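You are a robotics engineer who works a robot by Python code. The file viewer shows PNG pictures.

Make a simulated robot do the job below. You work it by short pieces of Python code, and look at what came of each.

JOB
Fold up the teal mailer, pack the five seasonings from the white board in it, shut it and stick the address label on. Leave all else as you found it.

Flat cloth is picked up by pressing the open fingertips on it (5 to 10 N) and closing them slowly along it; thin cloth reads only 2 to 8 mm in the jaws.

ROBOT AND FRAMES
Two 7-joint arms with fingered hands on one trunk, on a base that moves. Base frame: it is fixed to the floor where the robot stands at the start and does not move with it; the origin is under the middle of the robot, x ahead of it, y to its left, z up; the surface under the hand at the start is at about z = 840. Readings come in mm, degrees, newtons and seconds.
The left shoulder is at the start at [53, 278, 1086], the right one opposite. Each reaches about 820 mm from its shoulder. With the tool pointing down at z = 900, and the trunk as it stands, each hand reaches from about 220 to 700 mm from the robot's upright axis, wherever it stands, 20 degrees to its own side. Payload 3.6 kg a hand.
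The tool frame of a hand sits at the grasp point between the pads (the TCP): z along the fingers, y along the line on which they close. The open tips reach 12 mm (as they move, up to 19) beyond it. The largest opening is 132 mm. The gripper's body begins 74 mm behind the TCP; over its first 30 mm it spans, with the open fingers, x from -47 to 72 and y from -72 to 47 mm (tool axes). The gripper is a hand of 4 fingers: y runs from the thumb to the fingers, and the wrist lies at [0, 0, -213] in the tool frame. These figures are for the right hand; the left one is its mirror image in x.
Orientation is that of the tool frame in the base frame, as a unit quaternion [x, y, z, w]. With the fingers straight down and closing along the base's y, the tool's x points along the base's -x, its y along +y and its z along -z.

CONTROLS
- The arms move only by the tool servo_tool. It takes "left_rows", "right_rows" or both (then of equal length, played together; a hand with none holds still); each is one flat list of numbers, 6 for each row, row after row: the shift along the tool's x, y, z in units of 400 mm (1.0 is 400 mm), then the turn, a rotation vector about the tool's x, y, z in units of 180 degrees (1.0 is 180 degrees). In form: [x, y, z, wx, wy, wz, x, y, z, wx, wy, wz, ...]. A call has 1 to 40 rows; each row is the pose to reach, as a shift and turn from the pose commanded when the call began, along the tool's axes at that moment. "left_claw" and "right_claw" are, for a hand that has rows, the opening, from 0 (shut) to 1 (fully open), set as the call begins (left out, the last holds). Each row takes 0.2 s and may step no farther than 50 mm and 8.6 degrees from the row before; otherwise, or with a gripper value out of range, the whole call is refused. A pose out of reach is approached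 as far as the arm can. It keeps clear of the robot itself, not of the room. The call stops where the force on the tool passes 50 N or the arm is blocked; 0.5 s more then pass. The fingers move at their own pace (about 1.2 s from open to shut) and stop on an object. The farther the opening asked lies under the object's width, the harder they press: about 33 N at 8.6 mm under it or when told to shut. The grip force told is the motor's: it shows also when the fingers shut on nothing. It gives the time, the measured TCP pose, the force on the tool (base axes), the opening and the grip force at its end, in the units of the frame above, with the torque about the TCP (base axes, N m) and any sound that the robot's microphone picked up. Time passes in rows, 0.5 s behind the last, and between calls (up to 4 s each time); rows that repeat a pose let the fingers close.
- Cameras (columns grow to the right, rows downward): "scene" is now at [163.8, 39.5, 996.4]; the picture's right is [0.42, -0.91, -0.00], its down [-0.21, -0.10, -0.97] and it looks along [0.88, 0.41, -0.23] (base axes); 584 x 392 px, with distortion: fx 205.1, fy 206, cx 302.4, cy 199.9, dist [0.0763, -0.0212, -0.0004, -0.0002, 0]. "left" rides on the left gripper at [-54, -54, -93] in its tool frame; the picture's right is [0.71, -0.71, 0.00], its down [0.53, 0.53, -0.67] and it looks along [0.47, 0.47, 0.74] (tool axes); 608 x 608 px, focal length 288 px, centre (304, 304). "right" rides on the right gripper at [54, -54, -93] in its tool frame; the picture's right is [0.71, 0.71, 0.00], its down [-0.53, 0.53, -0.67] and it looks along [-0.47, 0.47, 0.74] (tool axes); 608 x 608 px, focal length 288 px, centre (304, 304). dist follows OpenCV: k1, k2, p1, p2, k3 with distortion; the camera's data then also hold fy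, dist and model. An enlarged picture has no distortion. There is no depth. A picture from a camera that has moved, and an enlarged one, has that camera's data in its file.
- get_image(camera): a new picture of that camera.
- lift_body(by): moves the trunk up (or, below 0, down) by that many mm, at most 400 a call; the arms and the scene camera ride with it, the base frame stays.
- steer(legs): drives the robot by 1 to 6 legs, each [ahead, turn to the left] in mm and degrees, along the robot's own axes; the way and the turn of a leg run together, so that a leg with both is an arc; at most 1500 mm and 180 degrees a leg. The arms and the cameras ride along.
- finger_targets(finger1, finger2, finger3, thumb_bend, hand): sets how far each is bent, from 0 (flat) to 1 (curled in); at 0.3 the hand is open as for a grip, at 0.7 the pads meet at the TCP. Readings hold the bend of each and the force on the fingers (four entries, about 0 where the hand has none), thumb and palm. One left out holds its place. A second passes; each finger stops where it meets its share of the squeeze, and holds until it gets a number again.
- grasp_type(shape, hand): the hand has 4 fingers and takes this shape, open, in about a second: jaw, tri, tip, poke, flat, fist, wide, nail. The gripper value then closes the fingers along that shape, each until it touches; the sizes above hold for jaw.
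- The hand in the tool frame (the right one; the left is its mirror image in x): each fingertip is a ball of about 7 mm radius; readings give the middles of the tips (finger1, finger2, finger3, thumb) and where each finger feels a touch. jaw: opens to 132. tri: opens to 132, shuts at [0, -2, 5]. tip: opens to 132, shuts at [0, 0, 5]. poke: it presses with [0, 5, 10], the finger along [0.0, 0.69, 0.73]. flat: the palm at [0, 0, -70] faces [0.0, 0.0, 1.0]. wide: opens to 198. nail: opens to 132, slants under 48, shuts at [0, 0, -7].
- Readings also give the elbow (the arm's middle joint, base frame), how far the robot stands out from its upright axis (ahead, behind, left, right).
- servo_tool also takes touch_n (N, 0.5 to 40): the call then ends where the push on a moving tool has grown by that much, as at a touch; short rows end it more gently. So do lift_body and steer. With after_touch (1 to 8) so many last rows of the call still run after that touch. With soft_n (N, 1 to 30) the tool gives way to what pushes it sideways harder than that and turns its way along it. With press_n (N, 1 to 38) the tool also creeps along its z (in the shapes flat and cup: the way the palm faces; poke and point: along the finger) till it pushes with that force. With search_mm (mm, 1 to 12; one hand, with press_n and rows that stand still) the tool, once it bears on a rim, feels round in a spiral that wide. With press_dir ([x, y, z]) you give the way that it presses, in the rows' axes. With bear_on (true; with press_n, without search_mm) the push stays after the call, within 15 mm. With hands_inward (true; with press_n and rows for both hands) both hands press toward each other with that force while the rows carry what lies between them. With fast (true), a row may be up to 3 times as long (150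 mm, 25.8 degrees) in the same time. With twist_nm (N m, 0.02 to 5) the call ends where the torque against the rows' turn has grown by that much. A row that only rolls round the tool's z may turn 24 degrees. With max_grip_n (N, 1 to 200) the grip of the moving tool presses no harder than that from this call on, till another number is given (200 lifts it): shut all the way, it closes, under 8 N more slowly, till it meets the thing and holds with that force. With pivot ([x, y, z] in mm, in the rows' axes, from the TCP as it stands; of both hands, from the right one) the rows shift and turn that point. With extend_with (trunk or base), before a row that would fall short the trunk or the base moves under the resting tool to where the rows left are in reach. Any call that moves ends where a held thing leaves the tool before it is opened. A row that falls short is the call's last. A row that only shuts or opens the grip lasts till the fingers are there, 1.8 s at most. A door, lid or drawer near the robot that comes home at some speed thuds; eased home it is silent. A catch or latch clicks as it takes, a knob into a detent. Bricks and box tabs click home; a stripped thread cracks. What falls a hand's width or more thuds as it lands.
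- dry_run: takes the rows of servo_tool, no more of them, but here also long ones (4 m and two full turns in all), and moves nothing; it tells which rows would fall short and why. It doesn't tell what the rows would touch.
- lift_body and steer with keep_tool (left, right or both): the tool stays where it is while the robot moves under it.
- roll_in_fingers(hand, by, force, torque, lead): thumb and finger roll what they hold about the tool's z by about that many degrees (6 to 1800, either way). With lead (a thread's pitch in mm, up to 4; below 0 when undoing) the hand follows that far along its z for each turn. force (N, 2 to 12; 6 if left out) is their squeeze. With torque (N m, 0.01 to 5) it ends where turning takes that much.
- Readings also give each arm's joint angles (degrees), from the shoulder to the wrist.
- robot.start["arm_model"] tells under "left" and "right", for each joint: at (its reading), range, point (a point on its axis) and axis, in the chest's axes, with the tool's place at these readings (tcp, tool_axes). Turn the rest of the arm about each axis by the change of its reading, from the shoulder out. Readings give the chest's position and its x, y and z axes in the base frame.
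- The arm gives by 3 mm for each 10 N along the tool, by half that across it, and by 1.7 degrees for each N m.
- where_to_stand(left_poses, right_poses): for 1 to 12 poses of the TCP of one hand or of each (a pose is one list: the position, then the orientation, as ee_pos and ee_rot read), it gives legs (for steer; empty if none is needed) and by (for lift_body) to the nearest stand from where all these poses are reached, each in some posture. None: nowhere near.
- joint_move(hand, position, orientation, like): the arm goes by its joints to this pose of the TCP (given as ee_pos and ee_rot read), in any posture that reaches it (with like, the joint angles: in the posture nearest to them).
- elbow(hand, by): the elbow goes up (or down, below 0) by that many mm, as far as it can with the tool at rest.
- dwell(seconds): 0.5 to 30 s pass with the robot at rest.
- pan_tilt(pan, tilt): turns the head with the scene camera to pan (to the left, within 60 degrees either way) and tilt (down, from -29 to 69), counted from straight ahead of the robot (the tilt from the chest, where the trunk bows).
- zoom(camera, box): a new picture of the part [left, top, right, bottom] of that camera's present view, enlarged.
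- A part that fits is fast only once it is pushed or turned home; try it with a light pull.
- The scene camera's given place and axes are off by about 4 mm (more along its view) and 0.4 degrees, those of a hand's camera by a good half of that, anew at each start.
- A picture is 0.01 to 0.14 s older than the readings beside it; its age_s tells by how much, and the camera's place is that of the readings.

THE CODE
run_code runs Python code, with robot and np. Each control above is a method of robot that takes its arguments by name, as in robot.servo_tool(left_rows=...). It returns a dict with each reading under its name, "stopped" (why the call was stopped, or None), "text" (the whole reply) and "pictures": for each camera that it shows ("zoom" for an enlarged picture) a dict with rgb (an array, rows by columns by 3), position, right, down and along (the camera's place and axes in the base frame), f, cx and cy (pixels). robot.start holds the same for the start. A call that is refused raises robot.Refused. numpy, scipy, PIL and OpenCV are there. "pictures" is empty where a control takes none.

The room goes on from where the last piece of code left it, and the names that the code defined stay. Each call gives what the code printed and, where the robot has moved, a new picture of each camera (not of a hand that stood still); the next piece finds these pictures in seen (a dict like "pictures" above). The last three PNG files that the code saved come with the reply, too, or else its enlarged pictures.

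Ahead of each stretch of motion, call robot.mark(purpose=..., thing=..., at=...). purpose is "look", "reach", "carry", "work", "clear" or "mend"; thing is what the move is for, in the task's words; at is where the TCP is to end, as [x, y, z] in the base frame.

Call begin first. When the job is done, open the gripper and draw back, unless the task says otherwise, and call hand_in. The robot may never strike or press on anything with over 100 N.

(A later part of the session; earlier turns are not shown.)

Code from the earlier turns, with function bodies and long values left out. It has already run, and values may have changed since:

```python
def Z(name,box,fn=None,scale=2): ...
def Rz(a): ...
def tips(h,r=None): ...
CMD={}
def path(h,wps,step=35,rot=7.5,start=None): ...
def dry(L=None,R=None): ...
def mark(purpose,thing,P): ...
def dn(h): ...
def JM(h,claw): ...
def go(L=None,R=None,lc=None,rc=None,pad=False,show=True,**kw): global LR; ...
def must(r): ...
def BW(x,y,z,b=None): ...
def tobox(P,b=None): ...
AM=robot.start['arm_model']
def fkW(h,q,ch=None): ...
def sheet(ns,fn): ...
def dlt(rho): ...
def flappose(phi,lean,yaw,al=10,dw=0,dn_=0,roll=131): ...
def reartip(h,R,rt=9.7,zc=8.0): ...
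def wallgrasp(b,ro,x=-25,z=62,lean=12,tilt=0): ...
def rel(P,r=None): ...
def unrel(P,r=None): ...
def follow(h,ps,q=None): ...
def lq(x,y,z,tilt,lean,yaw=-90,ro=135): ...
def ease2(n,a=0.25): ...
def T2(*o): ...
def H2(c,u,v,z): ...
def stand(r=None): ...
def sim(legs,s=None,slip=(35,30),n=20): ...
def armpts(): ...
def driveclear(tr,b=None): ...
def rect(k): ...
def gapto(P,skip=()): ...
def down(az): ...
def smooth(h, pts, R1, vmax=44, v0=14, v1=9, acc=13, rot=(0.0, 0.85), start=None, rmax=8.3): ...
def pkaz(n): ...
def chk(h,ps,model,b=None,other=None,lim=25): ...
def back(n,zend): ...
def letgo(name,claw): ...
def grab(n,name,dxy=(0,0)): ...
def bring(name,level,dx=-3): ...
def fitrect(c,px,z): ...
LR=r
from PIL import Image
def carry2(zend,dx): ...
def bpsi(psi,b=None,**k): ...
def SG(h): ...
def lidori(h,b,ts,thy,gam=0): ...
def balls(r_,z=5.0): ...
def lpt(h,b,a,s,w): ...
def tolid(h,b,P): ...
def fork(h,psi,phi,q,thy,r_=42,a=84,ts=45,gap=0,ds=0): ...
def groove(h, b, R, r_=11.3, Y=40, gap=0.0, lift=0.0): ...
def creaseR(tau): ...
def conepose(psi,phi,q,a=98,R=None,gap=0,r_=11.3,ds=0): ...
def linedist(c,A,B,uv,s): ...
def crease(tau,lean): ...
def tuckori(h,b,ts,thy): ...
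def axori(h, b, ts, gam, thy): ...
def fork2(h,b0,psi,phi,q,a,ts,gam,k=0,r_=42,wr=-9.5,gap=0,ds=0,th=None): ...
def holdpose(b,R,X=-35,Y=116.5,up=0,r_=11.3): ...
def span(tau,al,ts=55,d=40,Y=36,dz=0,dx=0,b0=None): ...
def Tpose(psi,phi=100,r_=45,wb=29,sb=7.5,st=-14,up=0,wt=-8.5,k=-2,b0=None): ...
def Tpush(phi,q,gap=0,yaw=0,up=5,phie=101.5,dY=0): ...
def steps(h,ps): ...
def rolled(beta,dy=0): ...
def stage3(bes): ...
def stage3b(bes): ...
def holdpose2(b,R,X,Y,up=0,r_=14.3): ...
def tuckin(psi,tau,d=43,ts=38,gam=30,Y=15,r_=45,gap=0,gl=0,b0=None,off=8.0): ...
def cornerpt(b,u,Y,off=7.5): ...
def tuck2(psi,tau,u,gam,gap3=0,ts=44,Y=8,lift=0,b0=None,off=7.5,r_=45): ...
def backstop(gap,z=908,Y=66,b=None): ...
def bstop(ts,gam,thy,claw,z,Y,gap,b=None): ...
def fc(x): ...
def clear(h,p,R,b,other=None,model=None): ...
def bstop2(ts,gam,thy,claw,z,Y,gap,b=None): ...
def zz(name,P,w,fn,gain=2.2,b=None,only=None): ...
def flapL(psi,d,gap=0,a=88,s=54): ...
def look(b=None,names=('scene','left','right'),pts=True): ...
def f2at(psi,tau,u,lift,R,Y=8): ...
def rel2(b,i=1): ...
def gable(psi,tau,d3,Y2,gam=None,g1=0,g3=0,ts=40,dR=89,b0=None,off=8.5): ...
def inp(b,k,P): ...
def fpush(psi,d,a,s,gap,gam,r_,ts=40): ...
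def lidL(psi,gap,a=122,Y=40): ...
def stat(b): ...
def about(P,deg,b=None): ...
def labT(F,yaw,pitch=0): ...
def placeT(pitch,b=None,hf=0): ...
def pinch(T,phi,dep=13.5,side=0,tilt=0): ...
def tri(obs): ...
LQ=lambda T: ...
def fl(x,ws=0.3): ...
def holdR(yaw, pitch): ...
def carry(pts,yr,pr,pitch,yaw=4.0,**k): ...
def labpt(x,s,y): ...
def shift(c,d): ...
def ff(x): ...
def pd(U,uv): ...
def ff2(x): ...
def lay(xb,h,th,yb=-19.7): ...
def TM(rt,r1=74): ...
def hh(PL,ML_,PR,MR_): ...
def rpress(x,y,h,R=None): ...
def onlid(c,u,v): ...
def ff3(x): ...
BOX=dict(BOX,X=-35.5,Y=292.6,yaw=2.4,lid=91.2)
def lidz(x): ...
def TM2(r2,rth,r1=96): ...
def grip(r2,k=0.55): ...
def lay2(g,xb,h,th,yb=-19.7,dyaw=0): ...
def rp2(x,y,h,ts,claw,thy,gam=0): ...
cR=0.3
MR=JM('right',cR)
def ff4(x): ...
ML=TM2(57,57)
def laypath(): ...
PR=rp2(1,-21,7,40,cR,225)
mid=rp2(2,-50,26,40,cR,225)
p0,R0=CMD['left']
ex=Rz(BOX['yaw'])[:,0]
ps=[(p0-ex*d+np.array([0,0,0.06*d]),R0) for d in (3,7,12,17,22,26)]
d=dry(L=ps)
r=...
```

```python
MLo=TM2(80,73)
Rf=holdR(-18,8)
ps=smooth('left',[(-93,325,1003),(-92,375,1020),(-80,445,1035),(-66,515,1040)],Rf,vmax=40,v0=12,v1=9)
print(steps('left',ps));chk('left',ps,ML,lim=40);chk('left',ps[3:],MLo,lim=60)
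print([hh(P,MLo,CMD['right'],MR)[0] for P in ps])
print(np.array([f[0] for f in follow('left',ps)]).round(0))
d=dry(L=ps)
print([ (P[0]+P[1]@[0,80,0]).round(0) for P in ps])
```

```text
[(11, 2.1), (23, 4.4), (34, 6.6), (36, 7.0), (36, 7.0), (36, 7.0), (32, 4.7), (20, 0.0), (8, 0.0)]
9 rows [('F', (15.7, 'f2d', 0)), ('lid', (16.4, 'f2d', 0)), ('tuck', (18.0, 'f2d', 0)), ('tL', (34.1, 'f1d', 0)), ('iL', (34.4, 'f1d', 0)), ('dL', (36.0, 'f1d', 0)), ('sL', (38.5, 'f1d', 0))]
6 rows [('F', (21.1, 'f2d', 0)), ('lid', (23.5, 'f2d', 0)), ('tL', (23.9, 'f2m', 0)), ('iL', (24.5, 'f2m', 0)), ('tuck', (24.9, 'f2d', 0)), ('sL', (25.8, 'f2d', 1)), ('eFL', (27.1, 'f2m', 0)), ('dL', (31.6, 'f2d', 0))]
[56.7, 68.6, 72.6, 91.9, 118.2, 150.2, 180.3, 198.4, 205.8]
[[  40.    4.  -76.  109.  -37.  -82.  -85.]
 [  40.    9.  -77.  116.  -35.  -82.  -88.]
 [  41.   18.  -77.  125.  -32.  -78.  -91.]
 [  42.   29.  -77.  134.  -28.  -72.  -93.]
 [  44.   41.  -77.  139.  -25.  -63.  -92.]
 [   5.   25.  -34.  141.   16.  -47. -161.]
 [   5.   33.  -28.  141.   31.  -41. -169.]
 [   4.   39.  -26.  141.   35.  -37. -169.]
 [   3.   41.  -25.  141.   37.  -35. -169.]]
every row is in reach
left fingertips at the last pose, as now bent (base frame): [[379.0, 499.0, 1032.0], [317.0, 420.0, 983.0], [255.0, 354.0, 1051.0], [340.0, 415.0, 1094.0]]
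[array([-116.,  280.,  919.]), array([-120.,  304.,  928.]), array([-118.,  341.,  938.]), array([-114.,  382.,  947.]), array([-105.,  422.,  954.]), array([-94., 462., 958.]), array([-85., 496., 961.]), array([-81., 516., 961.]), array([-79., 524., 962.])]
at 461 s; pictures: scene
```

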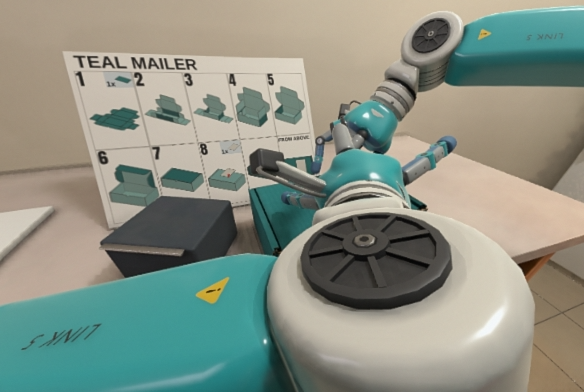

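```python
q0=np.array(LR['left_joint angles'],float)
pp,RR,pts,axs=fkW('left',q0);print(pts.round(0));print(AM['left']['range'])
p0,R0=CMD['left']
for P,yaw,pit in (((-62,505,1005),-18,8),((-50,480,1035),-10,8),((-40,480,1035),-20,8),((-40,480,1035),-30,20),((-50,470,1040),-25,30),((-40,490,1040),-20,35),((-50,470,1040),-35,35),((-50,470,1040),-45,30)):
    Rf=holdR(yaw,pit)
    ps=smooth('left',[(-90,325,1003),(-82,380,1022),P],Rf,vmax=40,v0=12,v1=9)
    f=follow('left',ps);print(P,yaw,pit,len(ps),Rf[:,2].round(2),f[-1][0].round(0),max(a[0][3] for a in f).round(0),(P-213*Rf[:,2]).round(0))
```

```text
[[-384.  691. 1209.]
 [-356.  754. 1213.]
 [-302.  738. 1138.]
 [-181.  672.  966.]
 [-197.  577.  970.]
 [-263.  401. 1024.]
 [-217.  372. 1014.]]
[[-66.0, 170.0], [-23.0, 147.0], [-147.0, 147.0], [2.0, 144.0], [-164.0, 164.0], [-115.0, 115.0], [-172.0, 172.0]]
(-62, 505, 1005) -18 8 9 [ 0.46 -0.87 -0.17] [ 38.  65. -73. 139. -34. -33. -83.] 139.0 [-161.  690. 1042.]
(-50, 480, 1035) -10 8 8 [ 0.58 -0.8  -0.17] [  22.   47.  -49.  141.   -6.  -44. -122.] 141.0 [-174.  650. 1072.]
(-40, 480, 1035) -20 8 8 [ 0.43 -0.88 -0.17] [ 46.  64. -72. 137. -23. -31. -86.] 137.0 [-132.  668. 1072.]
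(-40, 480, 1035) -30 20 9 [ 0.23 -0.92 -0.32] [ 57.  69. -76. 132.   6. -14. -98.] 136.0 [ -89.  676. 1103.]
(-50, 470, 1040) -25 30 9 [ 0.25 -0.87 -0.43] [  58.   66.  -70.  136.   29.  -27. -108.] 137.0 [-103.  655. 1131.]
(-40, 490, 1040) -20 35 9 [ 0.29 -0.83 -0.48] [  53.   67.  -63.  137.   39.  -32. -112.] 139.0 [-101.  667. 1142.]
(-50, 470, 1040) -35 35 10 [ 0.06 -0.88 -0.48] [  80.   69.  -93.  129.   54.   -8. -124.] 134.0 [ -63.  657. 1142.]
(-50, 470, 1040) -45 30 11 [-0.06 -0.9  -0.43] [  91.   67. -108.  123.   34.   10. -110.] 132.0 [ -36.  662. 1131.]
at 461 s; pictures: none, as the robot has not moved
```

```python
for P,yaw,pit in (((-45,440,1035),0,8),((-40,440,1035),-8,8),((-40,450,1035),-12,8),((-50,430,1040),-5,12)):
    Rf=holdR(yaw,pit)
    ps=smooth('left',[(-88,320,1002),(-76,370,1022),P],Rf,vmax=40,v0=12,v1=9)
    f=follow('left',ps);print(P,yaw,pit,len(ps),Rf[:,2].round(2),f[-1][0].round(0),max(a[0][3] for a in f).round(0),(P-213*Rf[:,2]).round(0))
    chk('left',ps[-1:],TM2(73,73),lim=150)
```

```text
(-45, 440, 1035) 0 8 7 [ 0.71 -0.68 -0.17] [ 45.  42. -73. 138. -22. -70. -97.] 138.0 [-196.  585. 1072.]
1 rows [('tL', (41.1, 'f2d', 0)), ('sL', (41.7, 'f2d', 0)), ('iL', (45.0, 'f2d', 0)), ('eFL', (49.7, 'f2d', 0)), ('lid', (50.5, 'f2d', 0)), ('dL', (50.7, 'f2d', 0)), ('disp', (52.6, 'f2m', 0)), ('eBL', (62.4, 'f2d', 0))]
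(-40, 440, 1035) -8 8 7 [ 0.61 -0.78 -0.17] [ 47.  48. -74. 137. -20. -56. -94.] 137.0 [-169.  605. 1072.]
1 rows [('tL', (41.8, 'f2d', 0)), ('sL', (42.3, 'f2d', 0)), ('iL', (45.7, 'f2d', 0)), ('disp', (49.7, 'f2m', 0)), ('lid', (51.1, 'f2d', 0)), ('dL', (51.3, 'f2d', 0)), ('eFL', (52.0, 'f2d', 0)), ('eBL', (60.6, 'f2d', 0))]
(-40, 450, 1035) -12 8 8 [ 0.55 -0.82 -0.17] [ 47.  53. -74. 137. -20. -49. -92.] 137.0 [-158.  624. 1072.]
1 rows [('disp', (45.7, 'f2m', 0)), ('tL', (48.5, 'f2d', 0)), ('sL', (48.6, 'f2d', 0)), ('iL', (52.8, 'f2d', 0)), ('bar', (56.1, 'f2m', 0)), ('label', (56.6, 'f2m', 0)), ('eFL', (58.0, 'f2d', 0)), ('dL', (58.4, 'f2d', 0))]
(-50, 430, 1040) -5 12 7 [ 0.63 -0.74 -0.22] [ 47.  43. -71. 138. -14. -65. -98.] 138.0 [-185.  588. 1088.]
1 rows [('tL', (42.7, 'f2d', 0)), ('sL', (43.6, 'f2d', 0)), ('iL', (45.8, 'f2d', 0)), ('eFL', (48.3, 'f2d', 0)), ('lid', (51.1, 'f2d', 0)), ('dL', (51.7, 'f2d', 0)), ('disp', (64.1, 'f2m', 0)), ('eBL', (69.3, 'f2d', 0))]
at 461 s; pictures: none, as the robot has not moved
```

```python
P=(-35,490,1050);Rf=holdR(-25,10)
ps=smooth('left',[(-86,320,1003),(-72,375,1025),P],Rf,vmax=40,v0=12,v1=9)
f=follow('left',ps);print(np.array([a[0] for a in f]).round(0))
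print(steps('left',ps));chk('left',ps,ML,lim=60);chk('left',ps[-1:],ML,lim=150)
print([hh(Q,ML,CMD['right'],MR)[0] for Q in ps])
d=dry(L=ps)
if 'every row' in d['text'] and max(a[0][3] for a in f)<140:
    mark('clear','address label',ps[-1][0])
    r=go(L=ps)
```

```text
[[ 40.   4. -76. 109. -37. -82. -85.]
 [ 41.  11. -76. 117. -33. -79. -88.]
 [ 43.  21. -75. 125. -28. -73. -91.]
 [ 45.  32. -74. 131. -22. -65. -92.]
 [ 47.  43. -74. 135. -18. -54. -92.]
 [ 49.  54. -73. 136. -15. -40. -91.]
 [ 51.  63. -72. 135. -14. -26. -90.]
 [ 49.  67. -70. 136. -15. -22. -89.]
 [ 48.  69. -69. 135. -16. -21. -88.]]
[(11, 2.6), (23, 5.5), (31, 7.5), (31, 7.5), (31, 7.5), (31, 7.5), (31, 6.4), (20, 0.0), (8, 0.0)]
9 rows [('F', (15.7, 'f2m', 0)), ('lid', (17.2, 'f2d', 0)), ('tuck', (19.1, 'f2d', 0)), ('tL', (35.0, 'f1d', 0)), ('iL', (35.3, 'f1d', 0)), ('dL', (36.8, 'f1d', 0)), ('sL', (39.4, 'f1d', 0)), ('eFL', (43.8, 'f2p', 3))]
1 rows [('label', (70.9, 'f2p', 0)), ('disp', (71.5, 'f2p', 0)), ('bar', (71.5, 'f2p', 0)), ('sL', (99.2, 'f2d', 0)), ('tL', (99.2, 'f2d', 0)), ('iL', (103.8, 'f2d', 0)), ('eFL', (108.7, 'f2d', 0)), ('dL', (109.1, 'f2d', 0))]
[46.4, 47.1, 53.4, 72.1, 98.2, 126.7, 156.6, 174.6, 182.1]
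every row is in reach
left fingertips at the last pose, as now bent (base frame): [[426.0, 480.0, 1039.0], [353.0, 408.0, 993.0], [286.0, 351.0, 1064.0], [379.0, 400.0, 1103.0]]
t=463.0 stopped=None chestz=1207.4
 l: p[ -34.1  490.7 1049.4] z[ 0.35 -0.92 -0.2 ] y[-0.19  0.14 -0.97] F[ 0.1 -1.   0. ] w99.4 ff[0.0, 0.1, 0.0, 0.1, 0.0, 0.1] q[ 48  69 -69 135 -16 -20 -87]
 r: p[-14.  287.4 943.3] z[-0.02  0.65 -0.76] y[-0.68 -0.57 -0.47] F[-2.1  1.1 18.3] w40.5 ff[12.8, 6.4, 0.0, 0.1, 0.0, 0.0] q[ 60  44 -59  85 -72  67 -19]
 >> right_still pressing with: 18
 >> right_touch: [[29.0, 4.6, 11.4], [3.8, 27.2, 13.2], -, -]
 >> left joints allow a turn about the tool's z of: [150.0, -360.0]
at 463 s; pictures: scene, left
```

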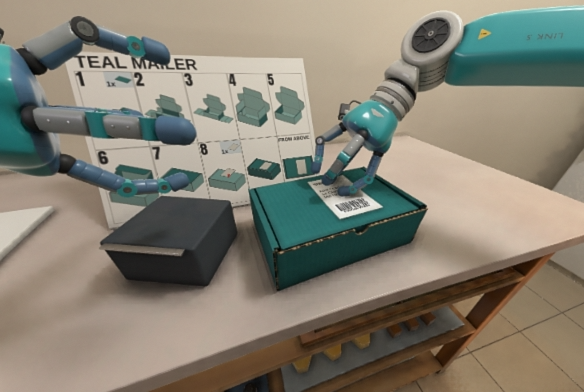

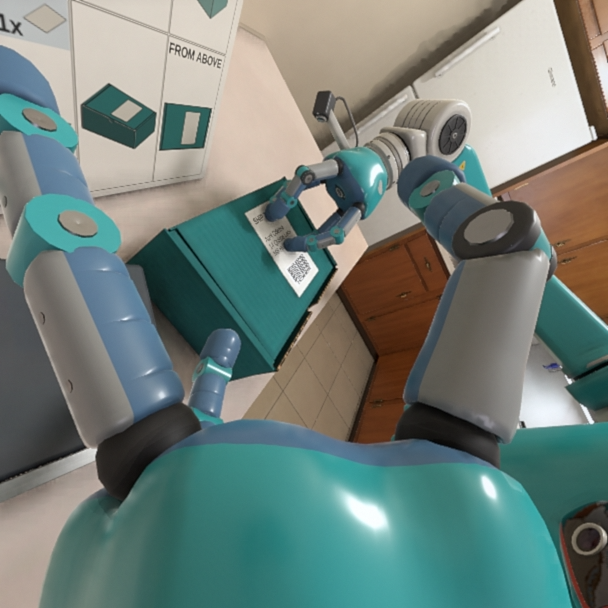

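```python
print(CMD['right'][0],rp2(1,-21,0,40,cR,225)[0])
ps=[rp2(1,-21,0,40,cR,225),rp2(-3,-21,7,40,cR,225),rp2(-17,-21,11,40,cR,225),rp2(-33,-21,9,40,cR,225),rp2(-39,-21,5,40,cR,225)]
print(steps('right',ps));chk('right',ps[1:],MR);print([hh(CMD['left'],ML,P,MR)[0] for P in ps])
d=dry(R=ps)
e=rp2(-39,-21,0,40,cR,225)
if 'every row' in d['text']:
    mark('work','address label',e[0])
    must(go(R=ps))
    print([tobox(t).round(1) for t in tips('right')])
    r=go(R=path('right',[(e[0],e[1],2.5)])+[e]*11,press_n=18,press_dir=dn('right'))
    print([tobox(t).round(1) for t in tips('right')])
    zs1=Z('scene',[230,150,450,298],'zs.png',2)
```

```text
[-15.16096823 286.74690244 935.065     ] [-15.16096823 286.74690244 941.53934422]
[(6, 0.0), (8, 0.0), (14, 0.0), (16, 0.0), (7, 0.0)]
4 rows [('lid', (3.9, 'f1d', 3))]
[180.8, 179.4, 178.0, 175.2, 175.7]
every row is in reach
right fingertips at the last pose, as now bent (base frame): [[439.0, 204.0, 928.0], [403.0, 189.0, 926.0], [393.0, 216.0, 952.0], [428.0, 231.0, 953.0]]
t=464.5 stopped=None chestz=1208.3
 l: p[ -33.4  490.1 1048.2] z[ 0.35 -0.92 -0.2 ] y[-0.19  0.14 -0.97] F[ 0.1 -0.5  0.3] w99.4 ff[0.0, 0.0, 0.0, 0.1, 0.0, 0.0] q[ 48  69 -69 135 -16 -20 -87]
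 r: p[-54.7 281.3 946.8] z[-0.02  0.65 -0.76] y[-0.68 -0.57 -0.46] F[ 0.7 -0.2  2.2] w41.4 ff[1.8, 0.0, 0.1, 0.0, 0.0, 0.0] q[ 56  50 -59  97 -74  64 -14]
 >> right_touch: [[31.9, 3.8, 14.1], -, -, -]
 >> right joints allow a turn about the tool's z of: [260.0, -160.0]
[array([  2.8, -26.4,  85.1]), array([-39.3, -25. ,  88.5]), array([-38.2,   3.6, 112. ]), array([ -1.1,   4.2, 112.7])]
t=467.6 stopped=None chestz=1209.7
 l: p[ -35.7  490.3 1048.6] z[ 0.35 -0.92 -0.2 ] y[-0.19  0.14 -0.97] F[-0.3  0.6 -0.4] w99.4 ff[0.0, 0.1, 0.1, 0.1, 0.0, 0.1] q[ 48  69 -69 135 -16 -20 -87]
 r: p[-56.2 281.9 940.6] z[-0.02  0.65 -0.76] y[-0.68 -0.57 -0.47] F[-2.4 -0.2 19.8] w39.4 ff[11.8, 8.2, 0.0, 0.1, 0.0, 0.0] q[ 56  50 -59  97 -74  64 -15]
 >> left_mean force: [0.02, -0.03, -0.06]
 >> right_mean force: [0.13, -2.27, 18.11]
 >> right_touch: [[29.9, 4.4, 8.8], [4.5, 25.9, 12.5], -, -]
 >> right joints allow a turn about the tool's z of: [260.0, -160.0]
[array([ -3.4, -22.6,  83. ]), array([-38.8, -22.6,  82.7]), array([-39.7,   4.2, 105.8]), array([ -2.7,   4.9, 106.7])]
at 468 s; pictures: scene, right, zs.png
```

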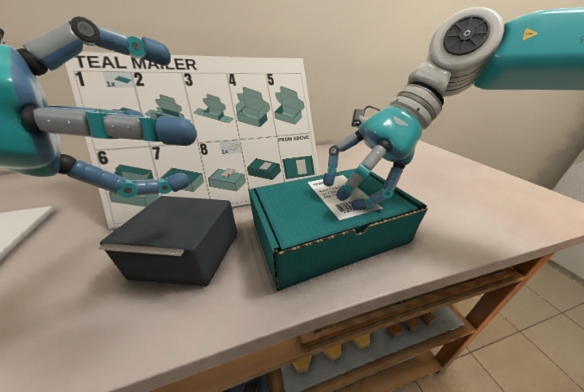

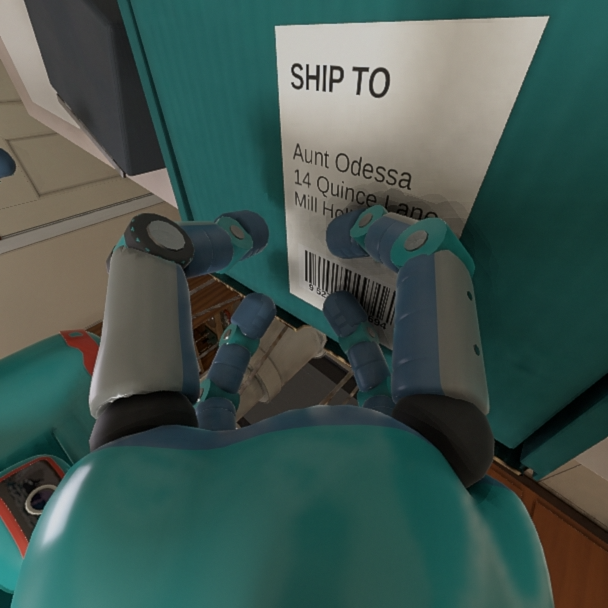

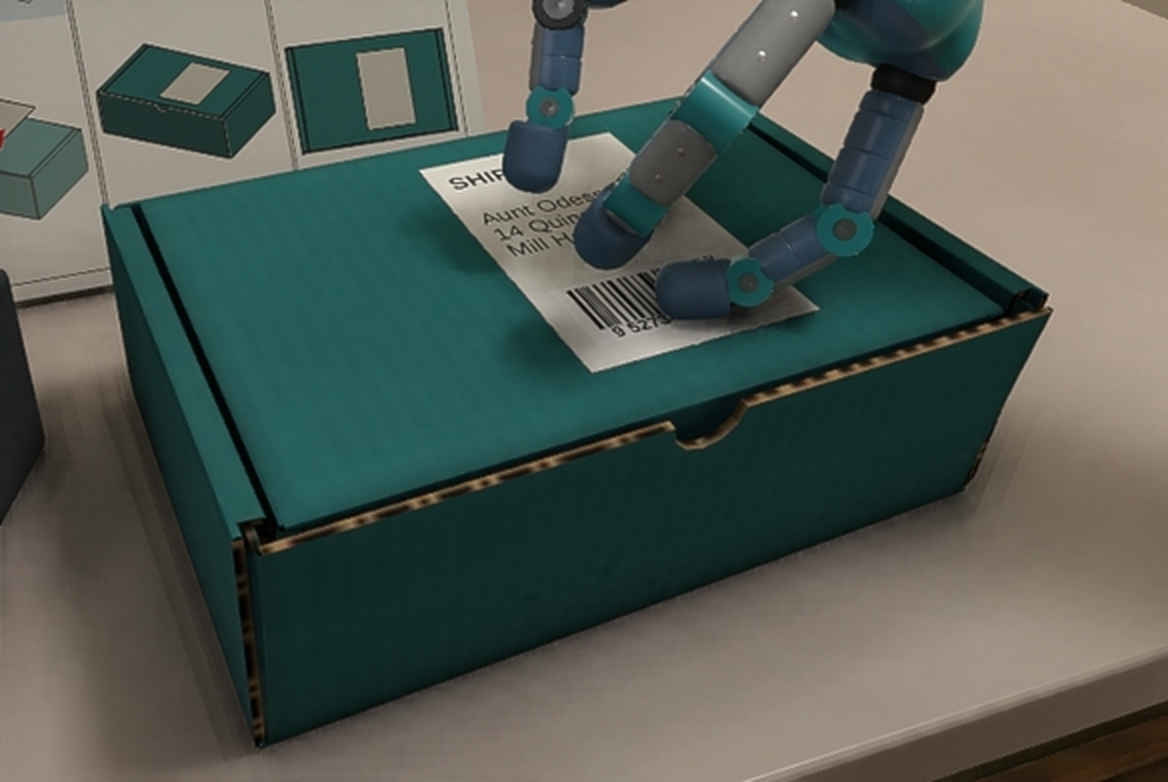

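```python
a=rp2(-39,-23,8,40,cR,225);b=rp2(-36,-45,35,40,cR,225);c=rp2(-28,-100,65,40,cR,225)
ps=smooth('right',[a[0],b[0],c[0]],c[1],vmax=30,v0=8,v1=14,acc=8)
print(steps('right',ps));chk('right',ps[1:],MR);d=dry(R=ps)
if 'every row' in d['text']:
    mark('clear','address label',ps[-1][0])
    r=go(R=ps)
    zs1=Z('scene',[290,160,400,234],'zs.png',2)
    look(None,('left','right'),False)
    zl=Z('left',[225,185,345,305],'zl.png',2)
    zr=zz('right',BW(0,-20,76),260,'zr.png')
    Image.open('zs.png').save('zs2.png')
```

```text
[(6, 0.0), (13, 0.0), (19, 0.0), (24, 0.0), (24, 0.0), (18, 0.0), (11, 0.0)]
6 rows [('lid', (9.3, 'f1d', 0))]
every row is in reach
right fingertips at the last pose, as now bent (base frame): [[477.0, 134.0, 989.0], [445.0, 120.0, 989.0], [433.0, 145.0, 1012.0], [467.0, 160.0, 1013.0]]
t=469.4 stopped=None chestz=1209.2
 l: p[ -33.9  490.1 1049.2] z[ 0.35 -0.92 -0.2 ] y[-0.19  0.14 -0.97] F[-0.3 -1.   0.1] w99.4 ff[0.0, 0.0, 0.0, 0.0, 0.0, 0.0] q[ 48  69 -69 135 -16 -20 -87]
 r: p[ -42.1  203.1 1004. ] z[-0.03  0.65 -0.76] y[-0.68 -0.57 -0.46] F[ 0.3 -0.6  0.1] w40.4 ff[0.0, 0.1, 0.0, 0.0, 0.1, 0.0] q[ 59  58 -53  91 -64  75 -22]
 >> right joints allow a turn about the tool's z of: [250.0, -150.0]
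at 469 s; pictures: scene, right, zl.png, zr.png, zs2.png
```

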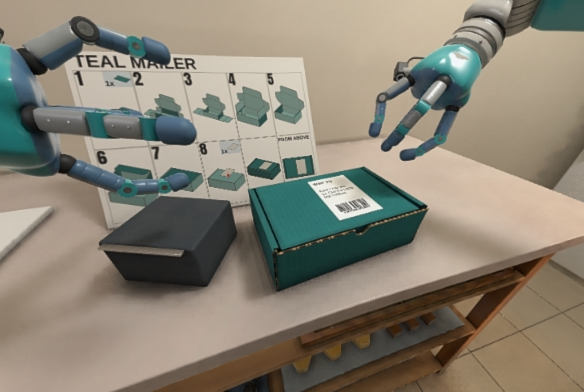

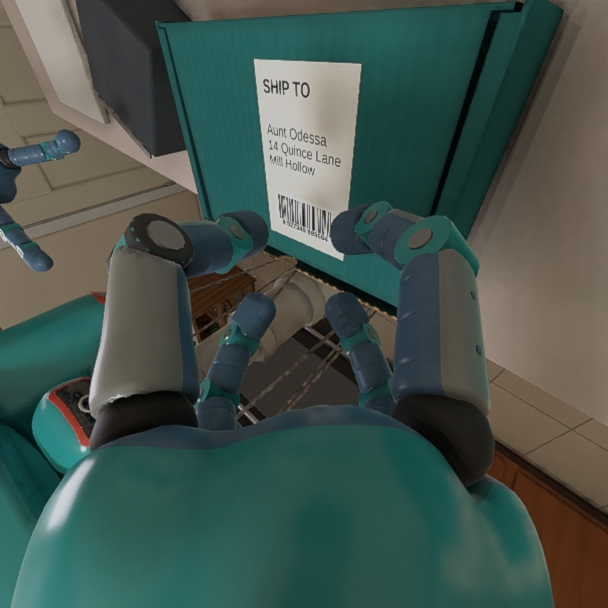

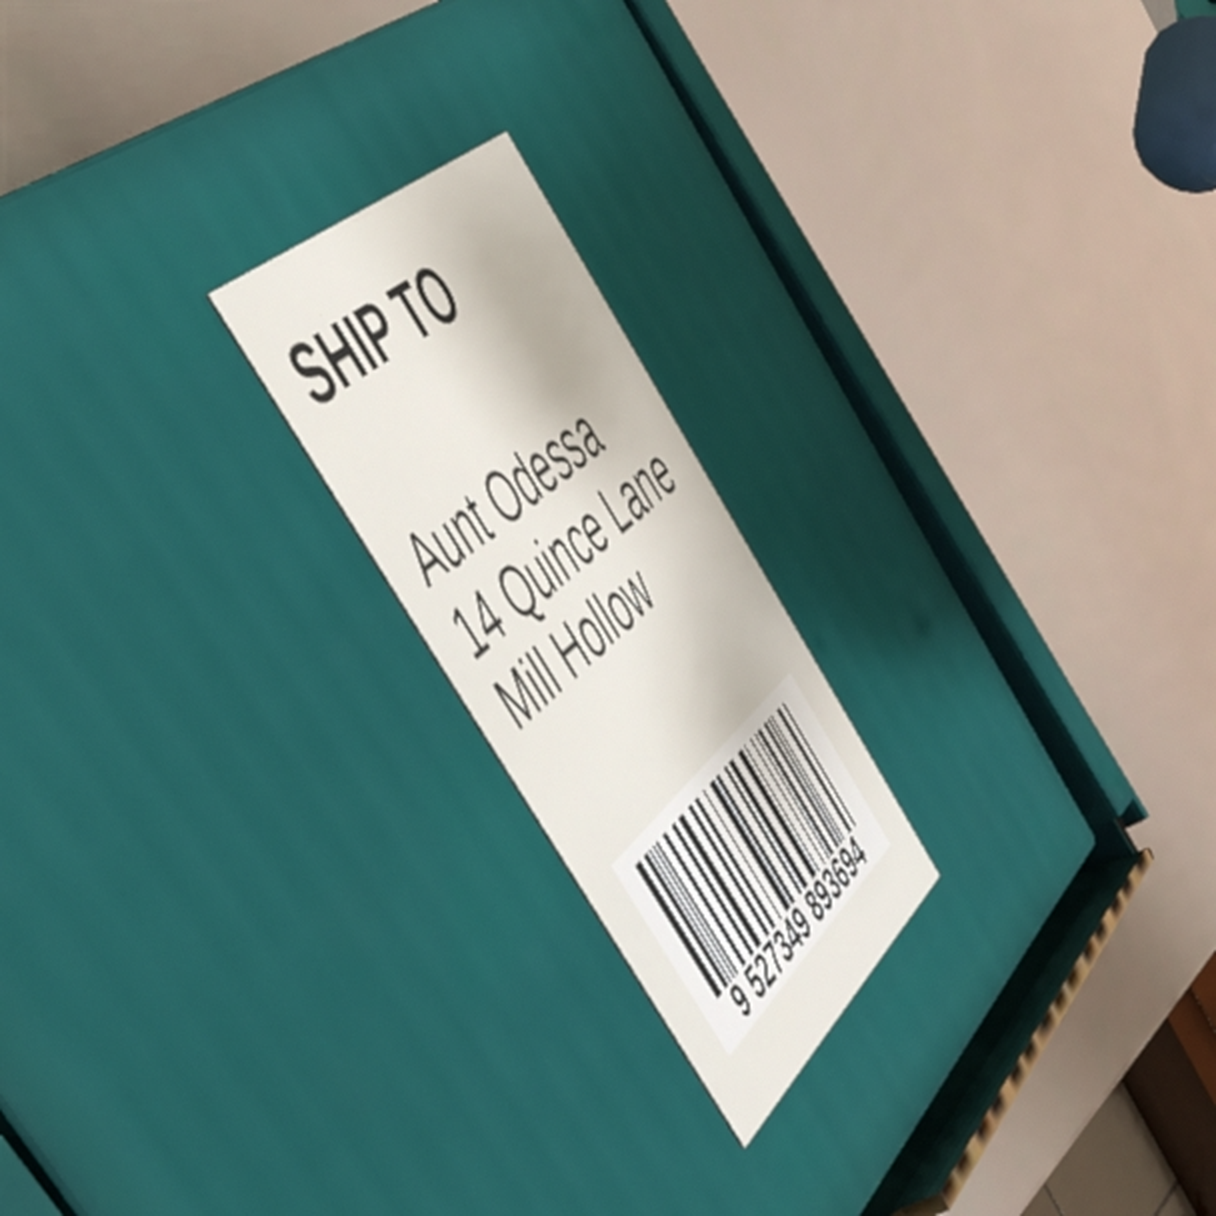

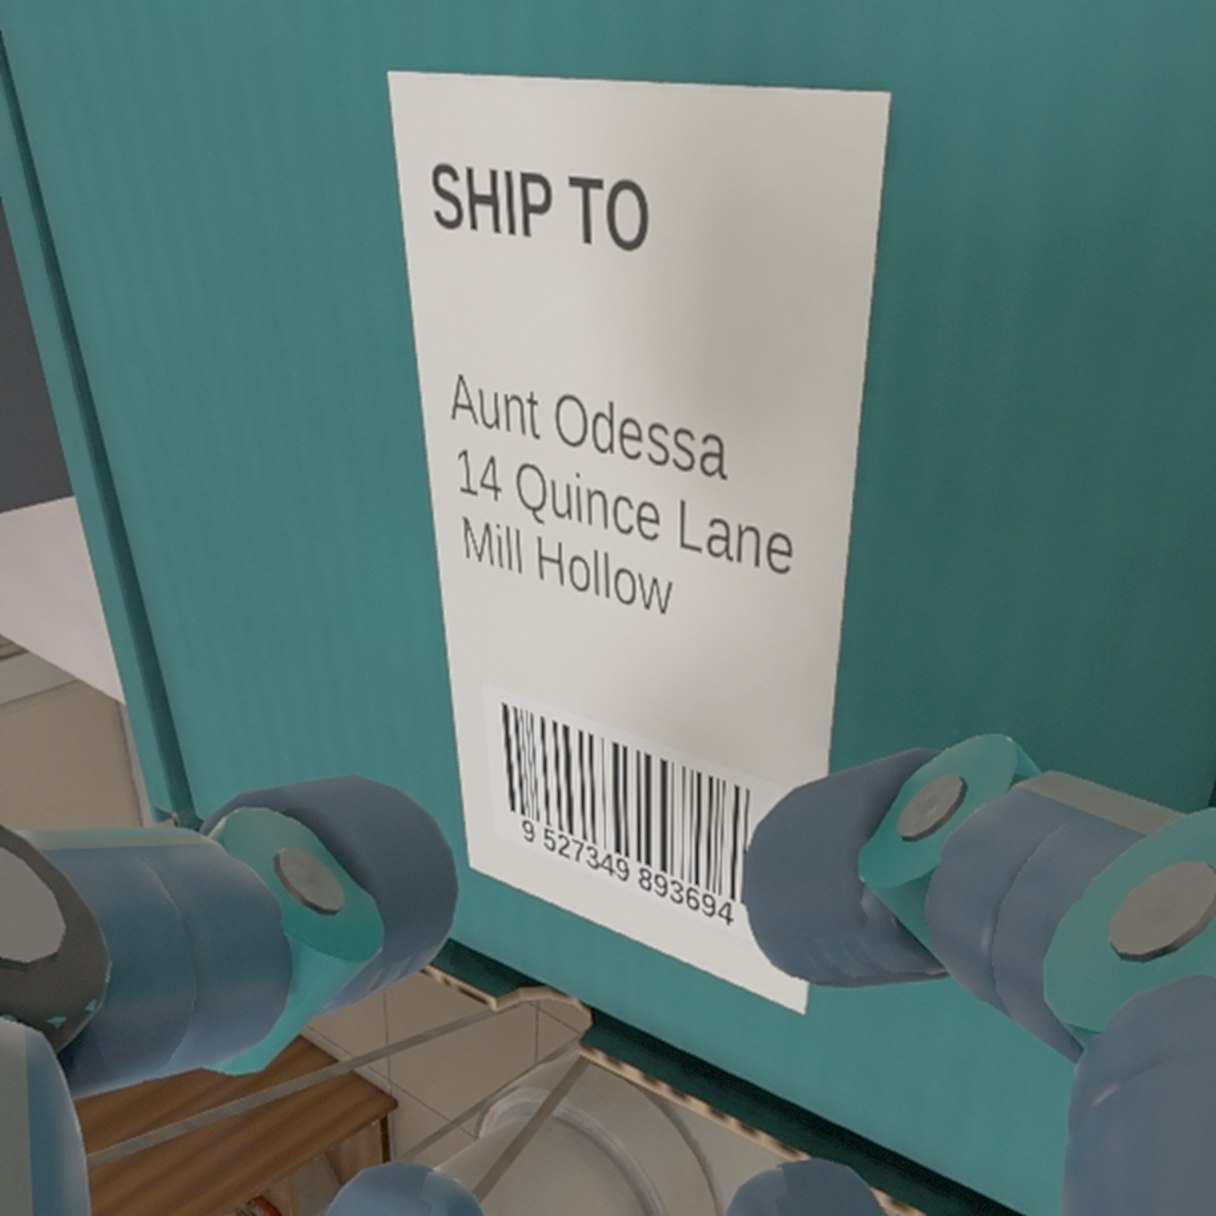

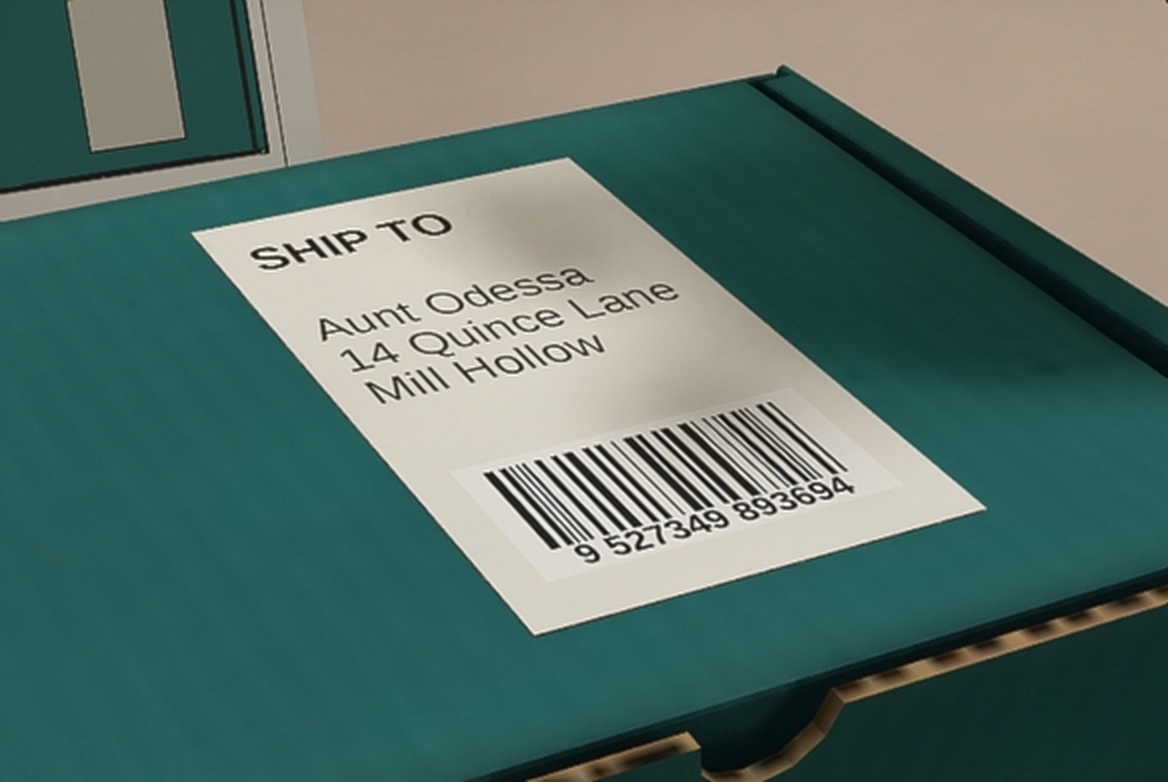

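```python
zs1=Z('scene',[235,155,445,296],'zs.png',2)
zl2=Z('left',[120,150,360,390],'zl2.png',2)
zc=Z('scene',[200,130,325,214],'zc.png',2)
for nm,uv in (('BL',(208,294)),('BR',(508,131)),('FR',(940,875)),('FL',(745,1147)),('lidFR',(1096,842))): print(nm,onlid(zl,*uv))
```

```text
BL [59.3 12. ]
BR [ 58.9 -65.7]
FR [-55.9 -64.5]
FL [-55.3  12.7]
lidFR [ -75.3 -114. ]
at 469 s; pictures: zs.png, zl2.png, zc.png
```

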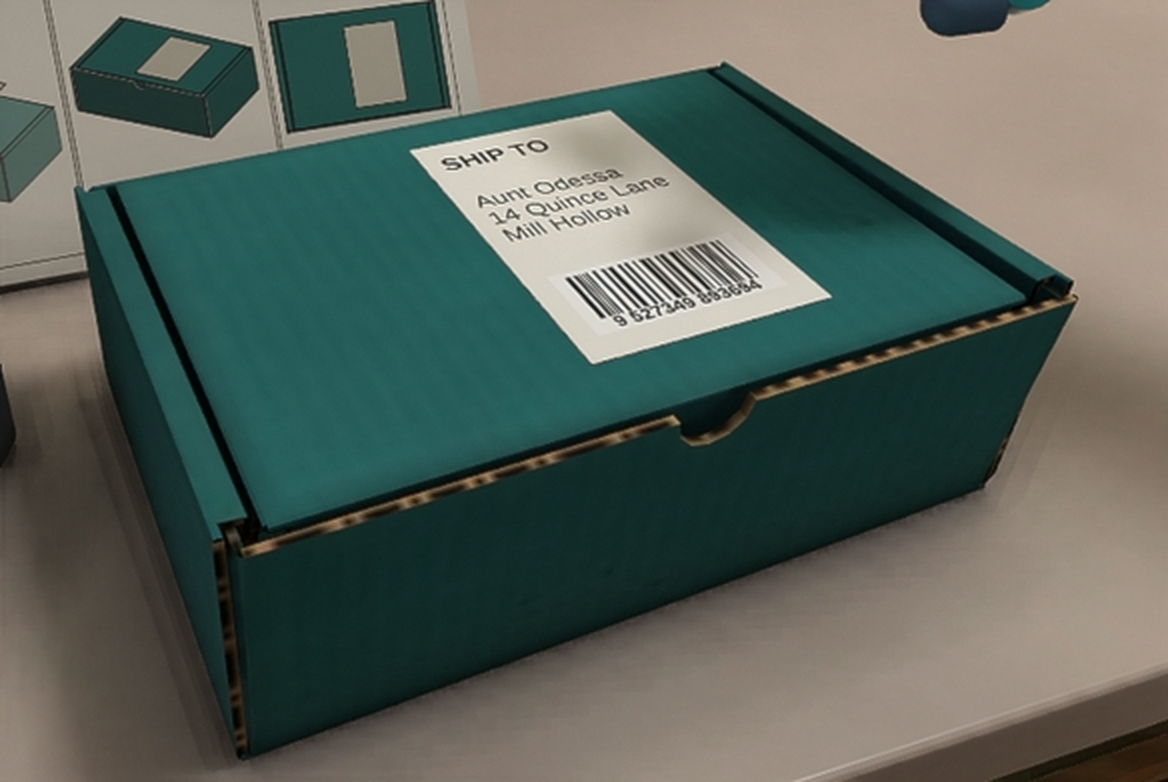

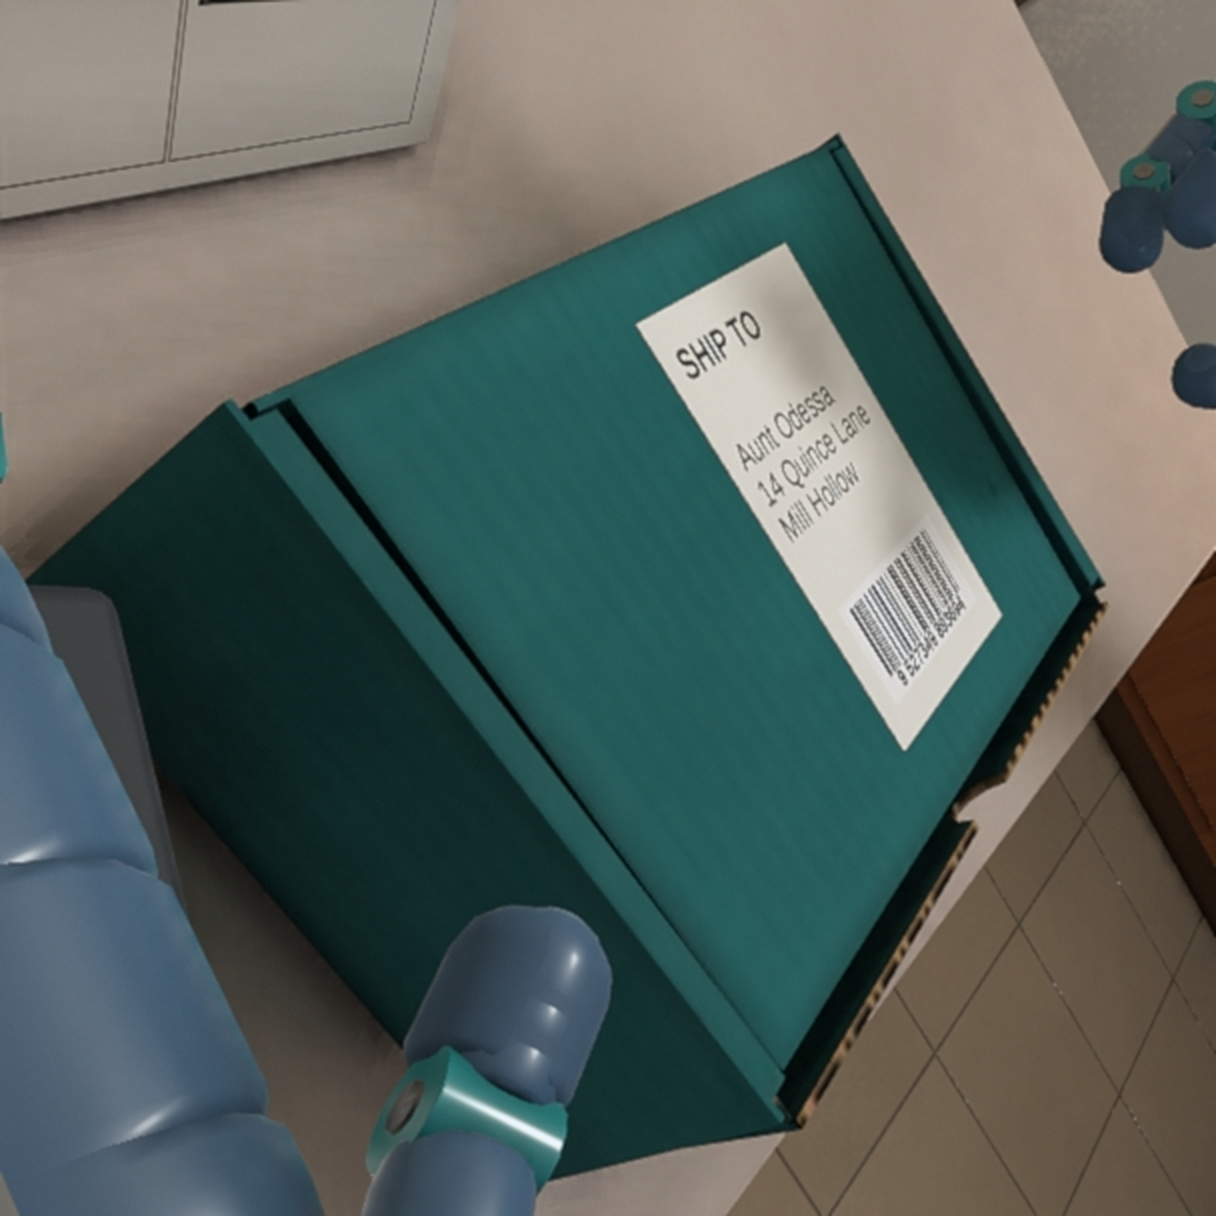

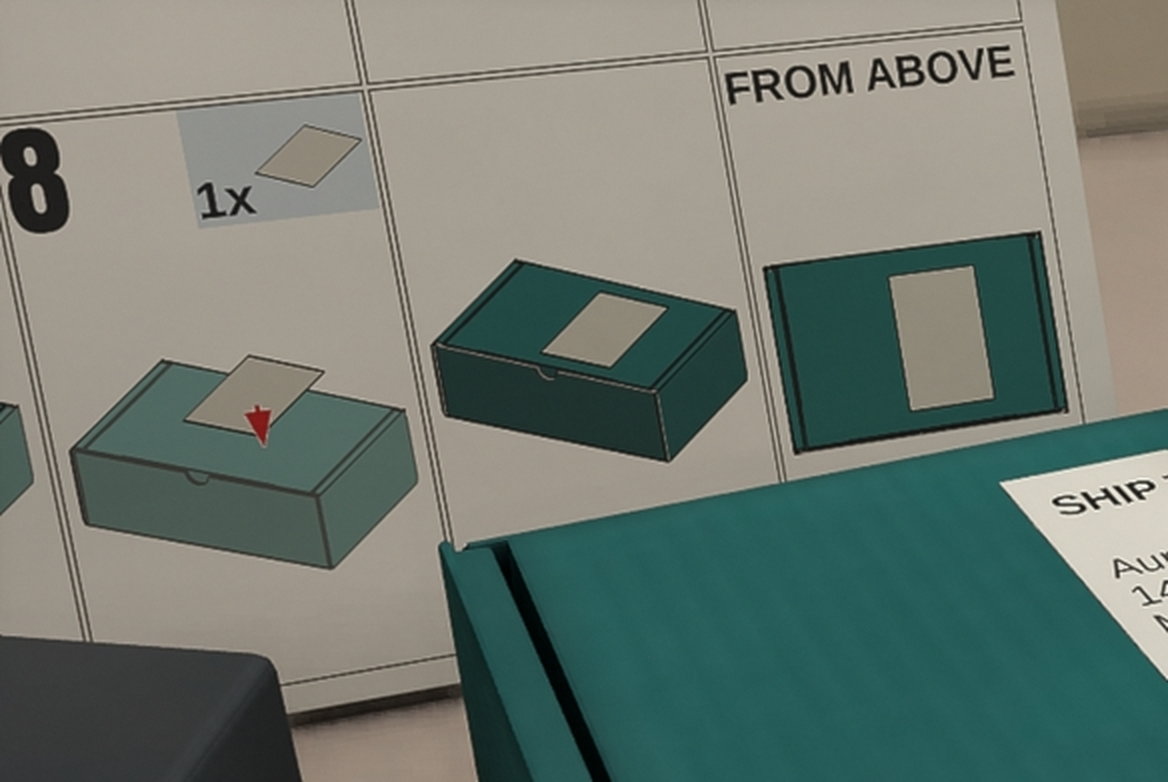

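```python
p0,R0=CMD['right']
ps=smooth('right',[p0+np.array([-12,-50,30]),p0+np.array([-30,-115,55])],R0,vmax=36,v0=14,v1=9)
MRo=JM('right',73) if False else MR
print(steps('right',ps));d=dry(R=ps)
if 'every row' in d['text']:
    mark('clear','teal mailer',ps[-1][0])
    r=go(R=ps,rc=1.0)
    print([tobox(t).round(0) for t in tips('right')],[tobox(t).round(0) for t in tips('left')])
    zs1=Z('scene',[235,155,445,296],'zs.png',2)
```

```text
[(13, 0.0), (25, 0.0), (33, 0.0), (32, 0.0), (20, 0.0), (8, 0.0)]
every row is in reach
right fingertips at the last pose, as now bent (base frame): [[491.0, 15.0, 1043.0], [456.0, 1.0, 1042.0], [445.0, 27.0, 1067.0], [480.0, 42.0, 1068.0]]
t=470.9 stopped=None chestz=1209.2
 l: p[ -34.   490.2 1049.1] z[ 0.35 -0.92 -0.2 ] y[-0.19  0.14 -0.97] F[ 0.6  0.4 -0.9] w99.4 ff[0.1, 0.0, 0.1, 0.0, 0.0, 0.0] q[ 48  69 -69 135 -16 -20 -87]
 r: p[ -73.4   87.4 1058. ] z[-0.02  0.65 -0.76] y[-0.68 -0.57 -0.46] F[ 0.1 -0.7 -0.3] w130.7 ff[0.0, 0.0, 0.0, 0.0, 0.0, 0.0] q[ 57  71 -47  86 -55  87 -34]
 >> right joints allow a turn about the tool's z of: [220.0, -140.0]
[array([   5., -242.,  178.]), array([ -98., -242.,  178.]), array([ -97., -164.,  245.]), array([   6., -164.,  245.])] [array([ 97., 235., 196.]), array([  0., 198., 151.]), array([-83., 172., 220.]), array([ 22., 181., 259.])]
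at 471 s; pictures: scene, right, zs.png
```

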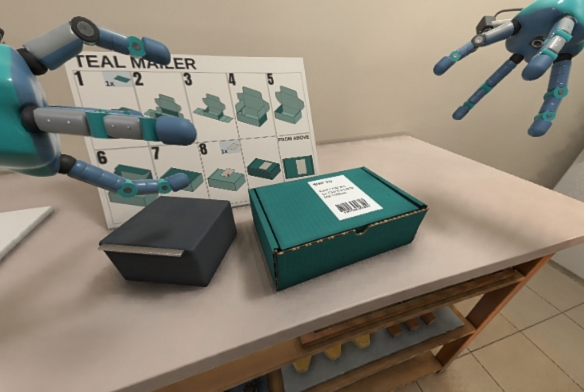

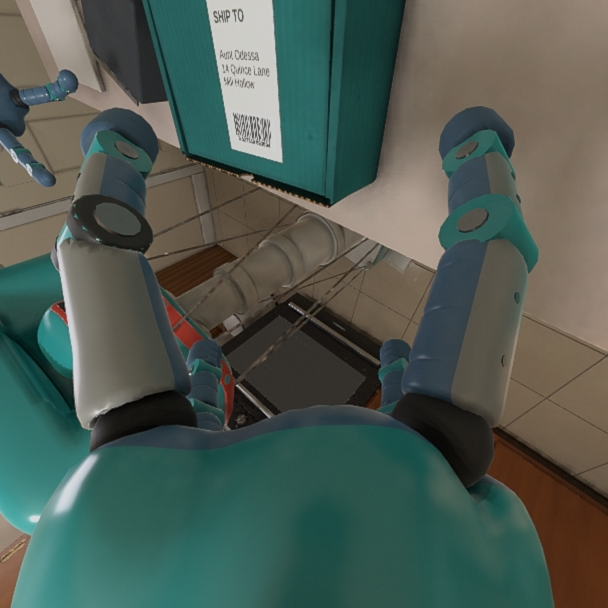

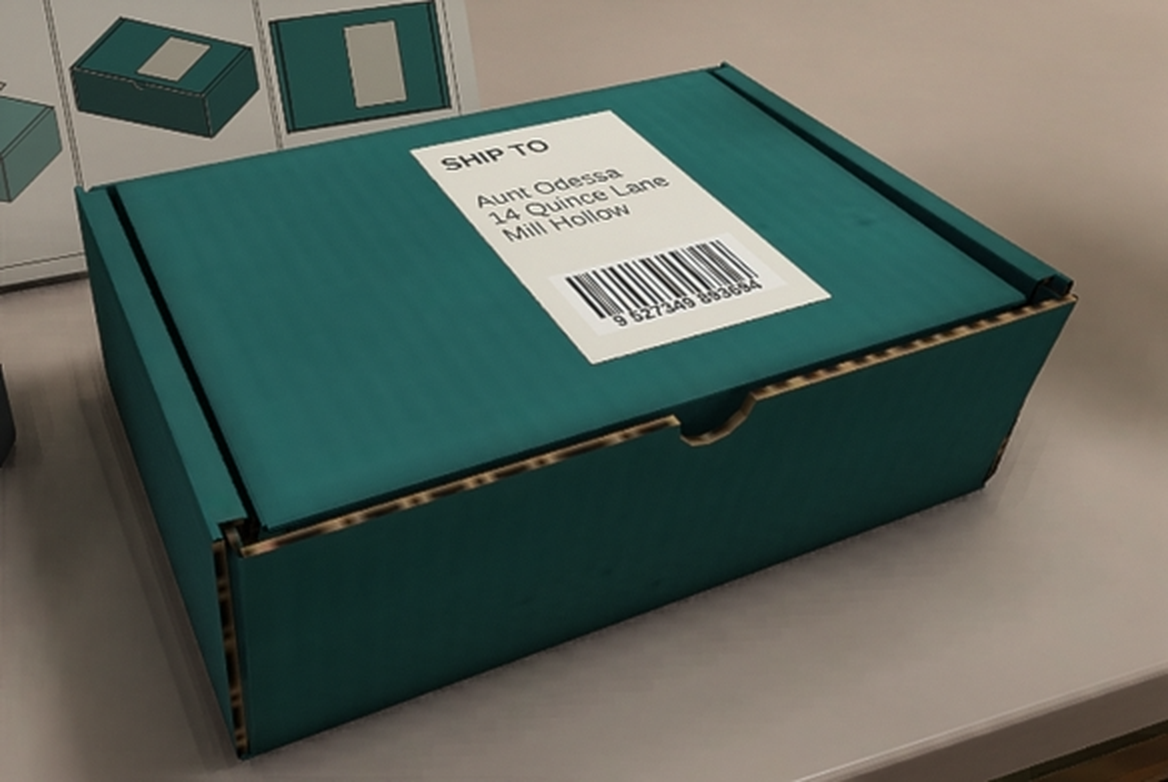

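Request:
hand_in()

```text
Handed in.
```

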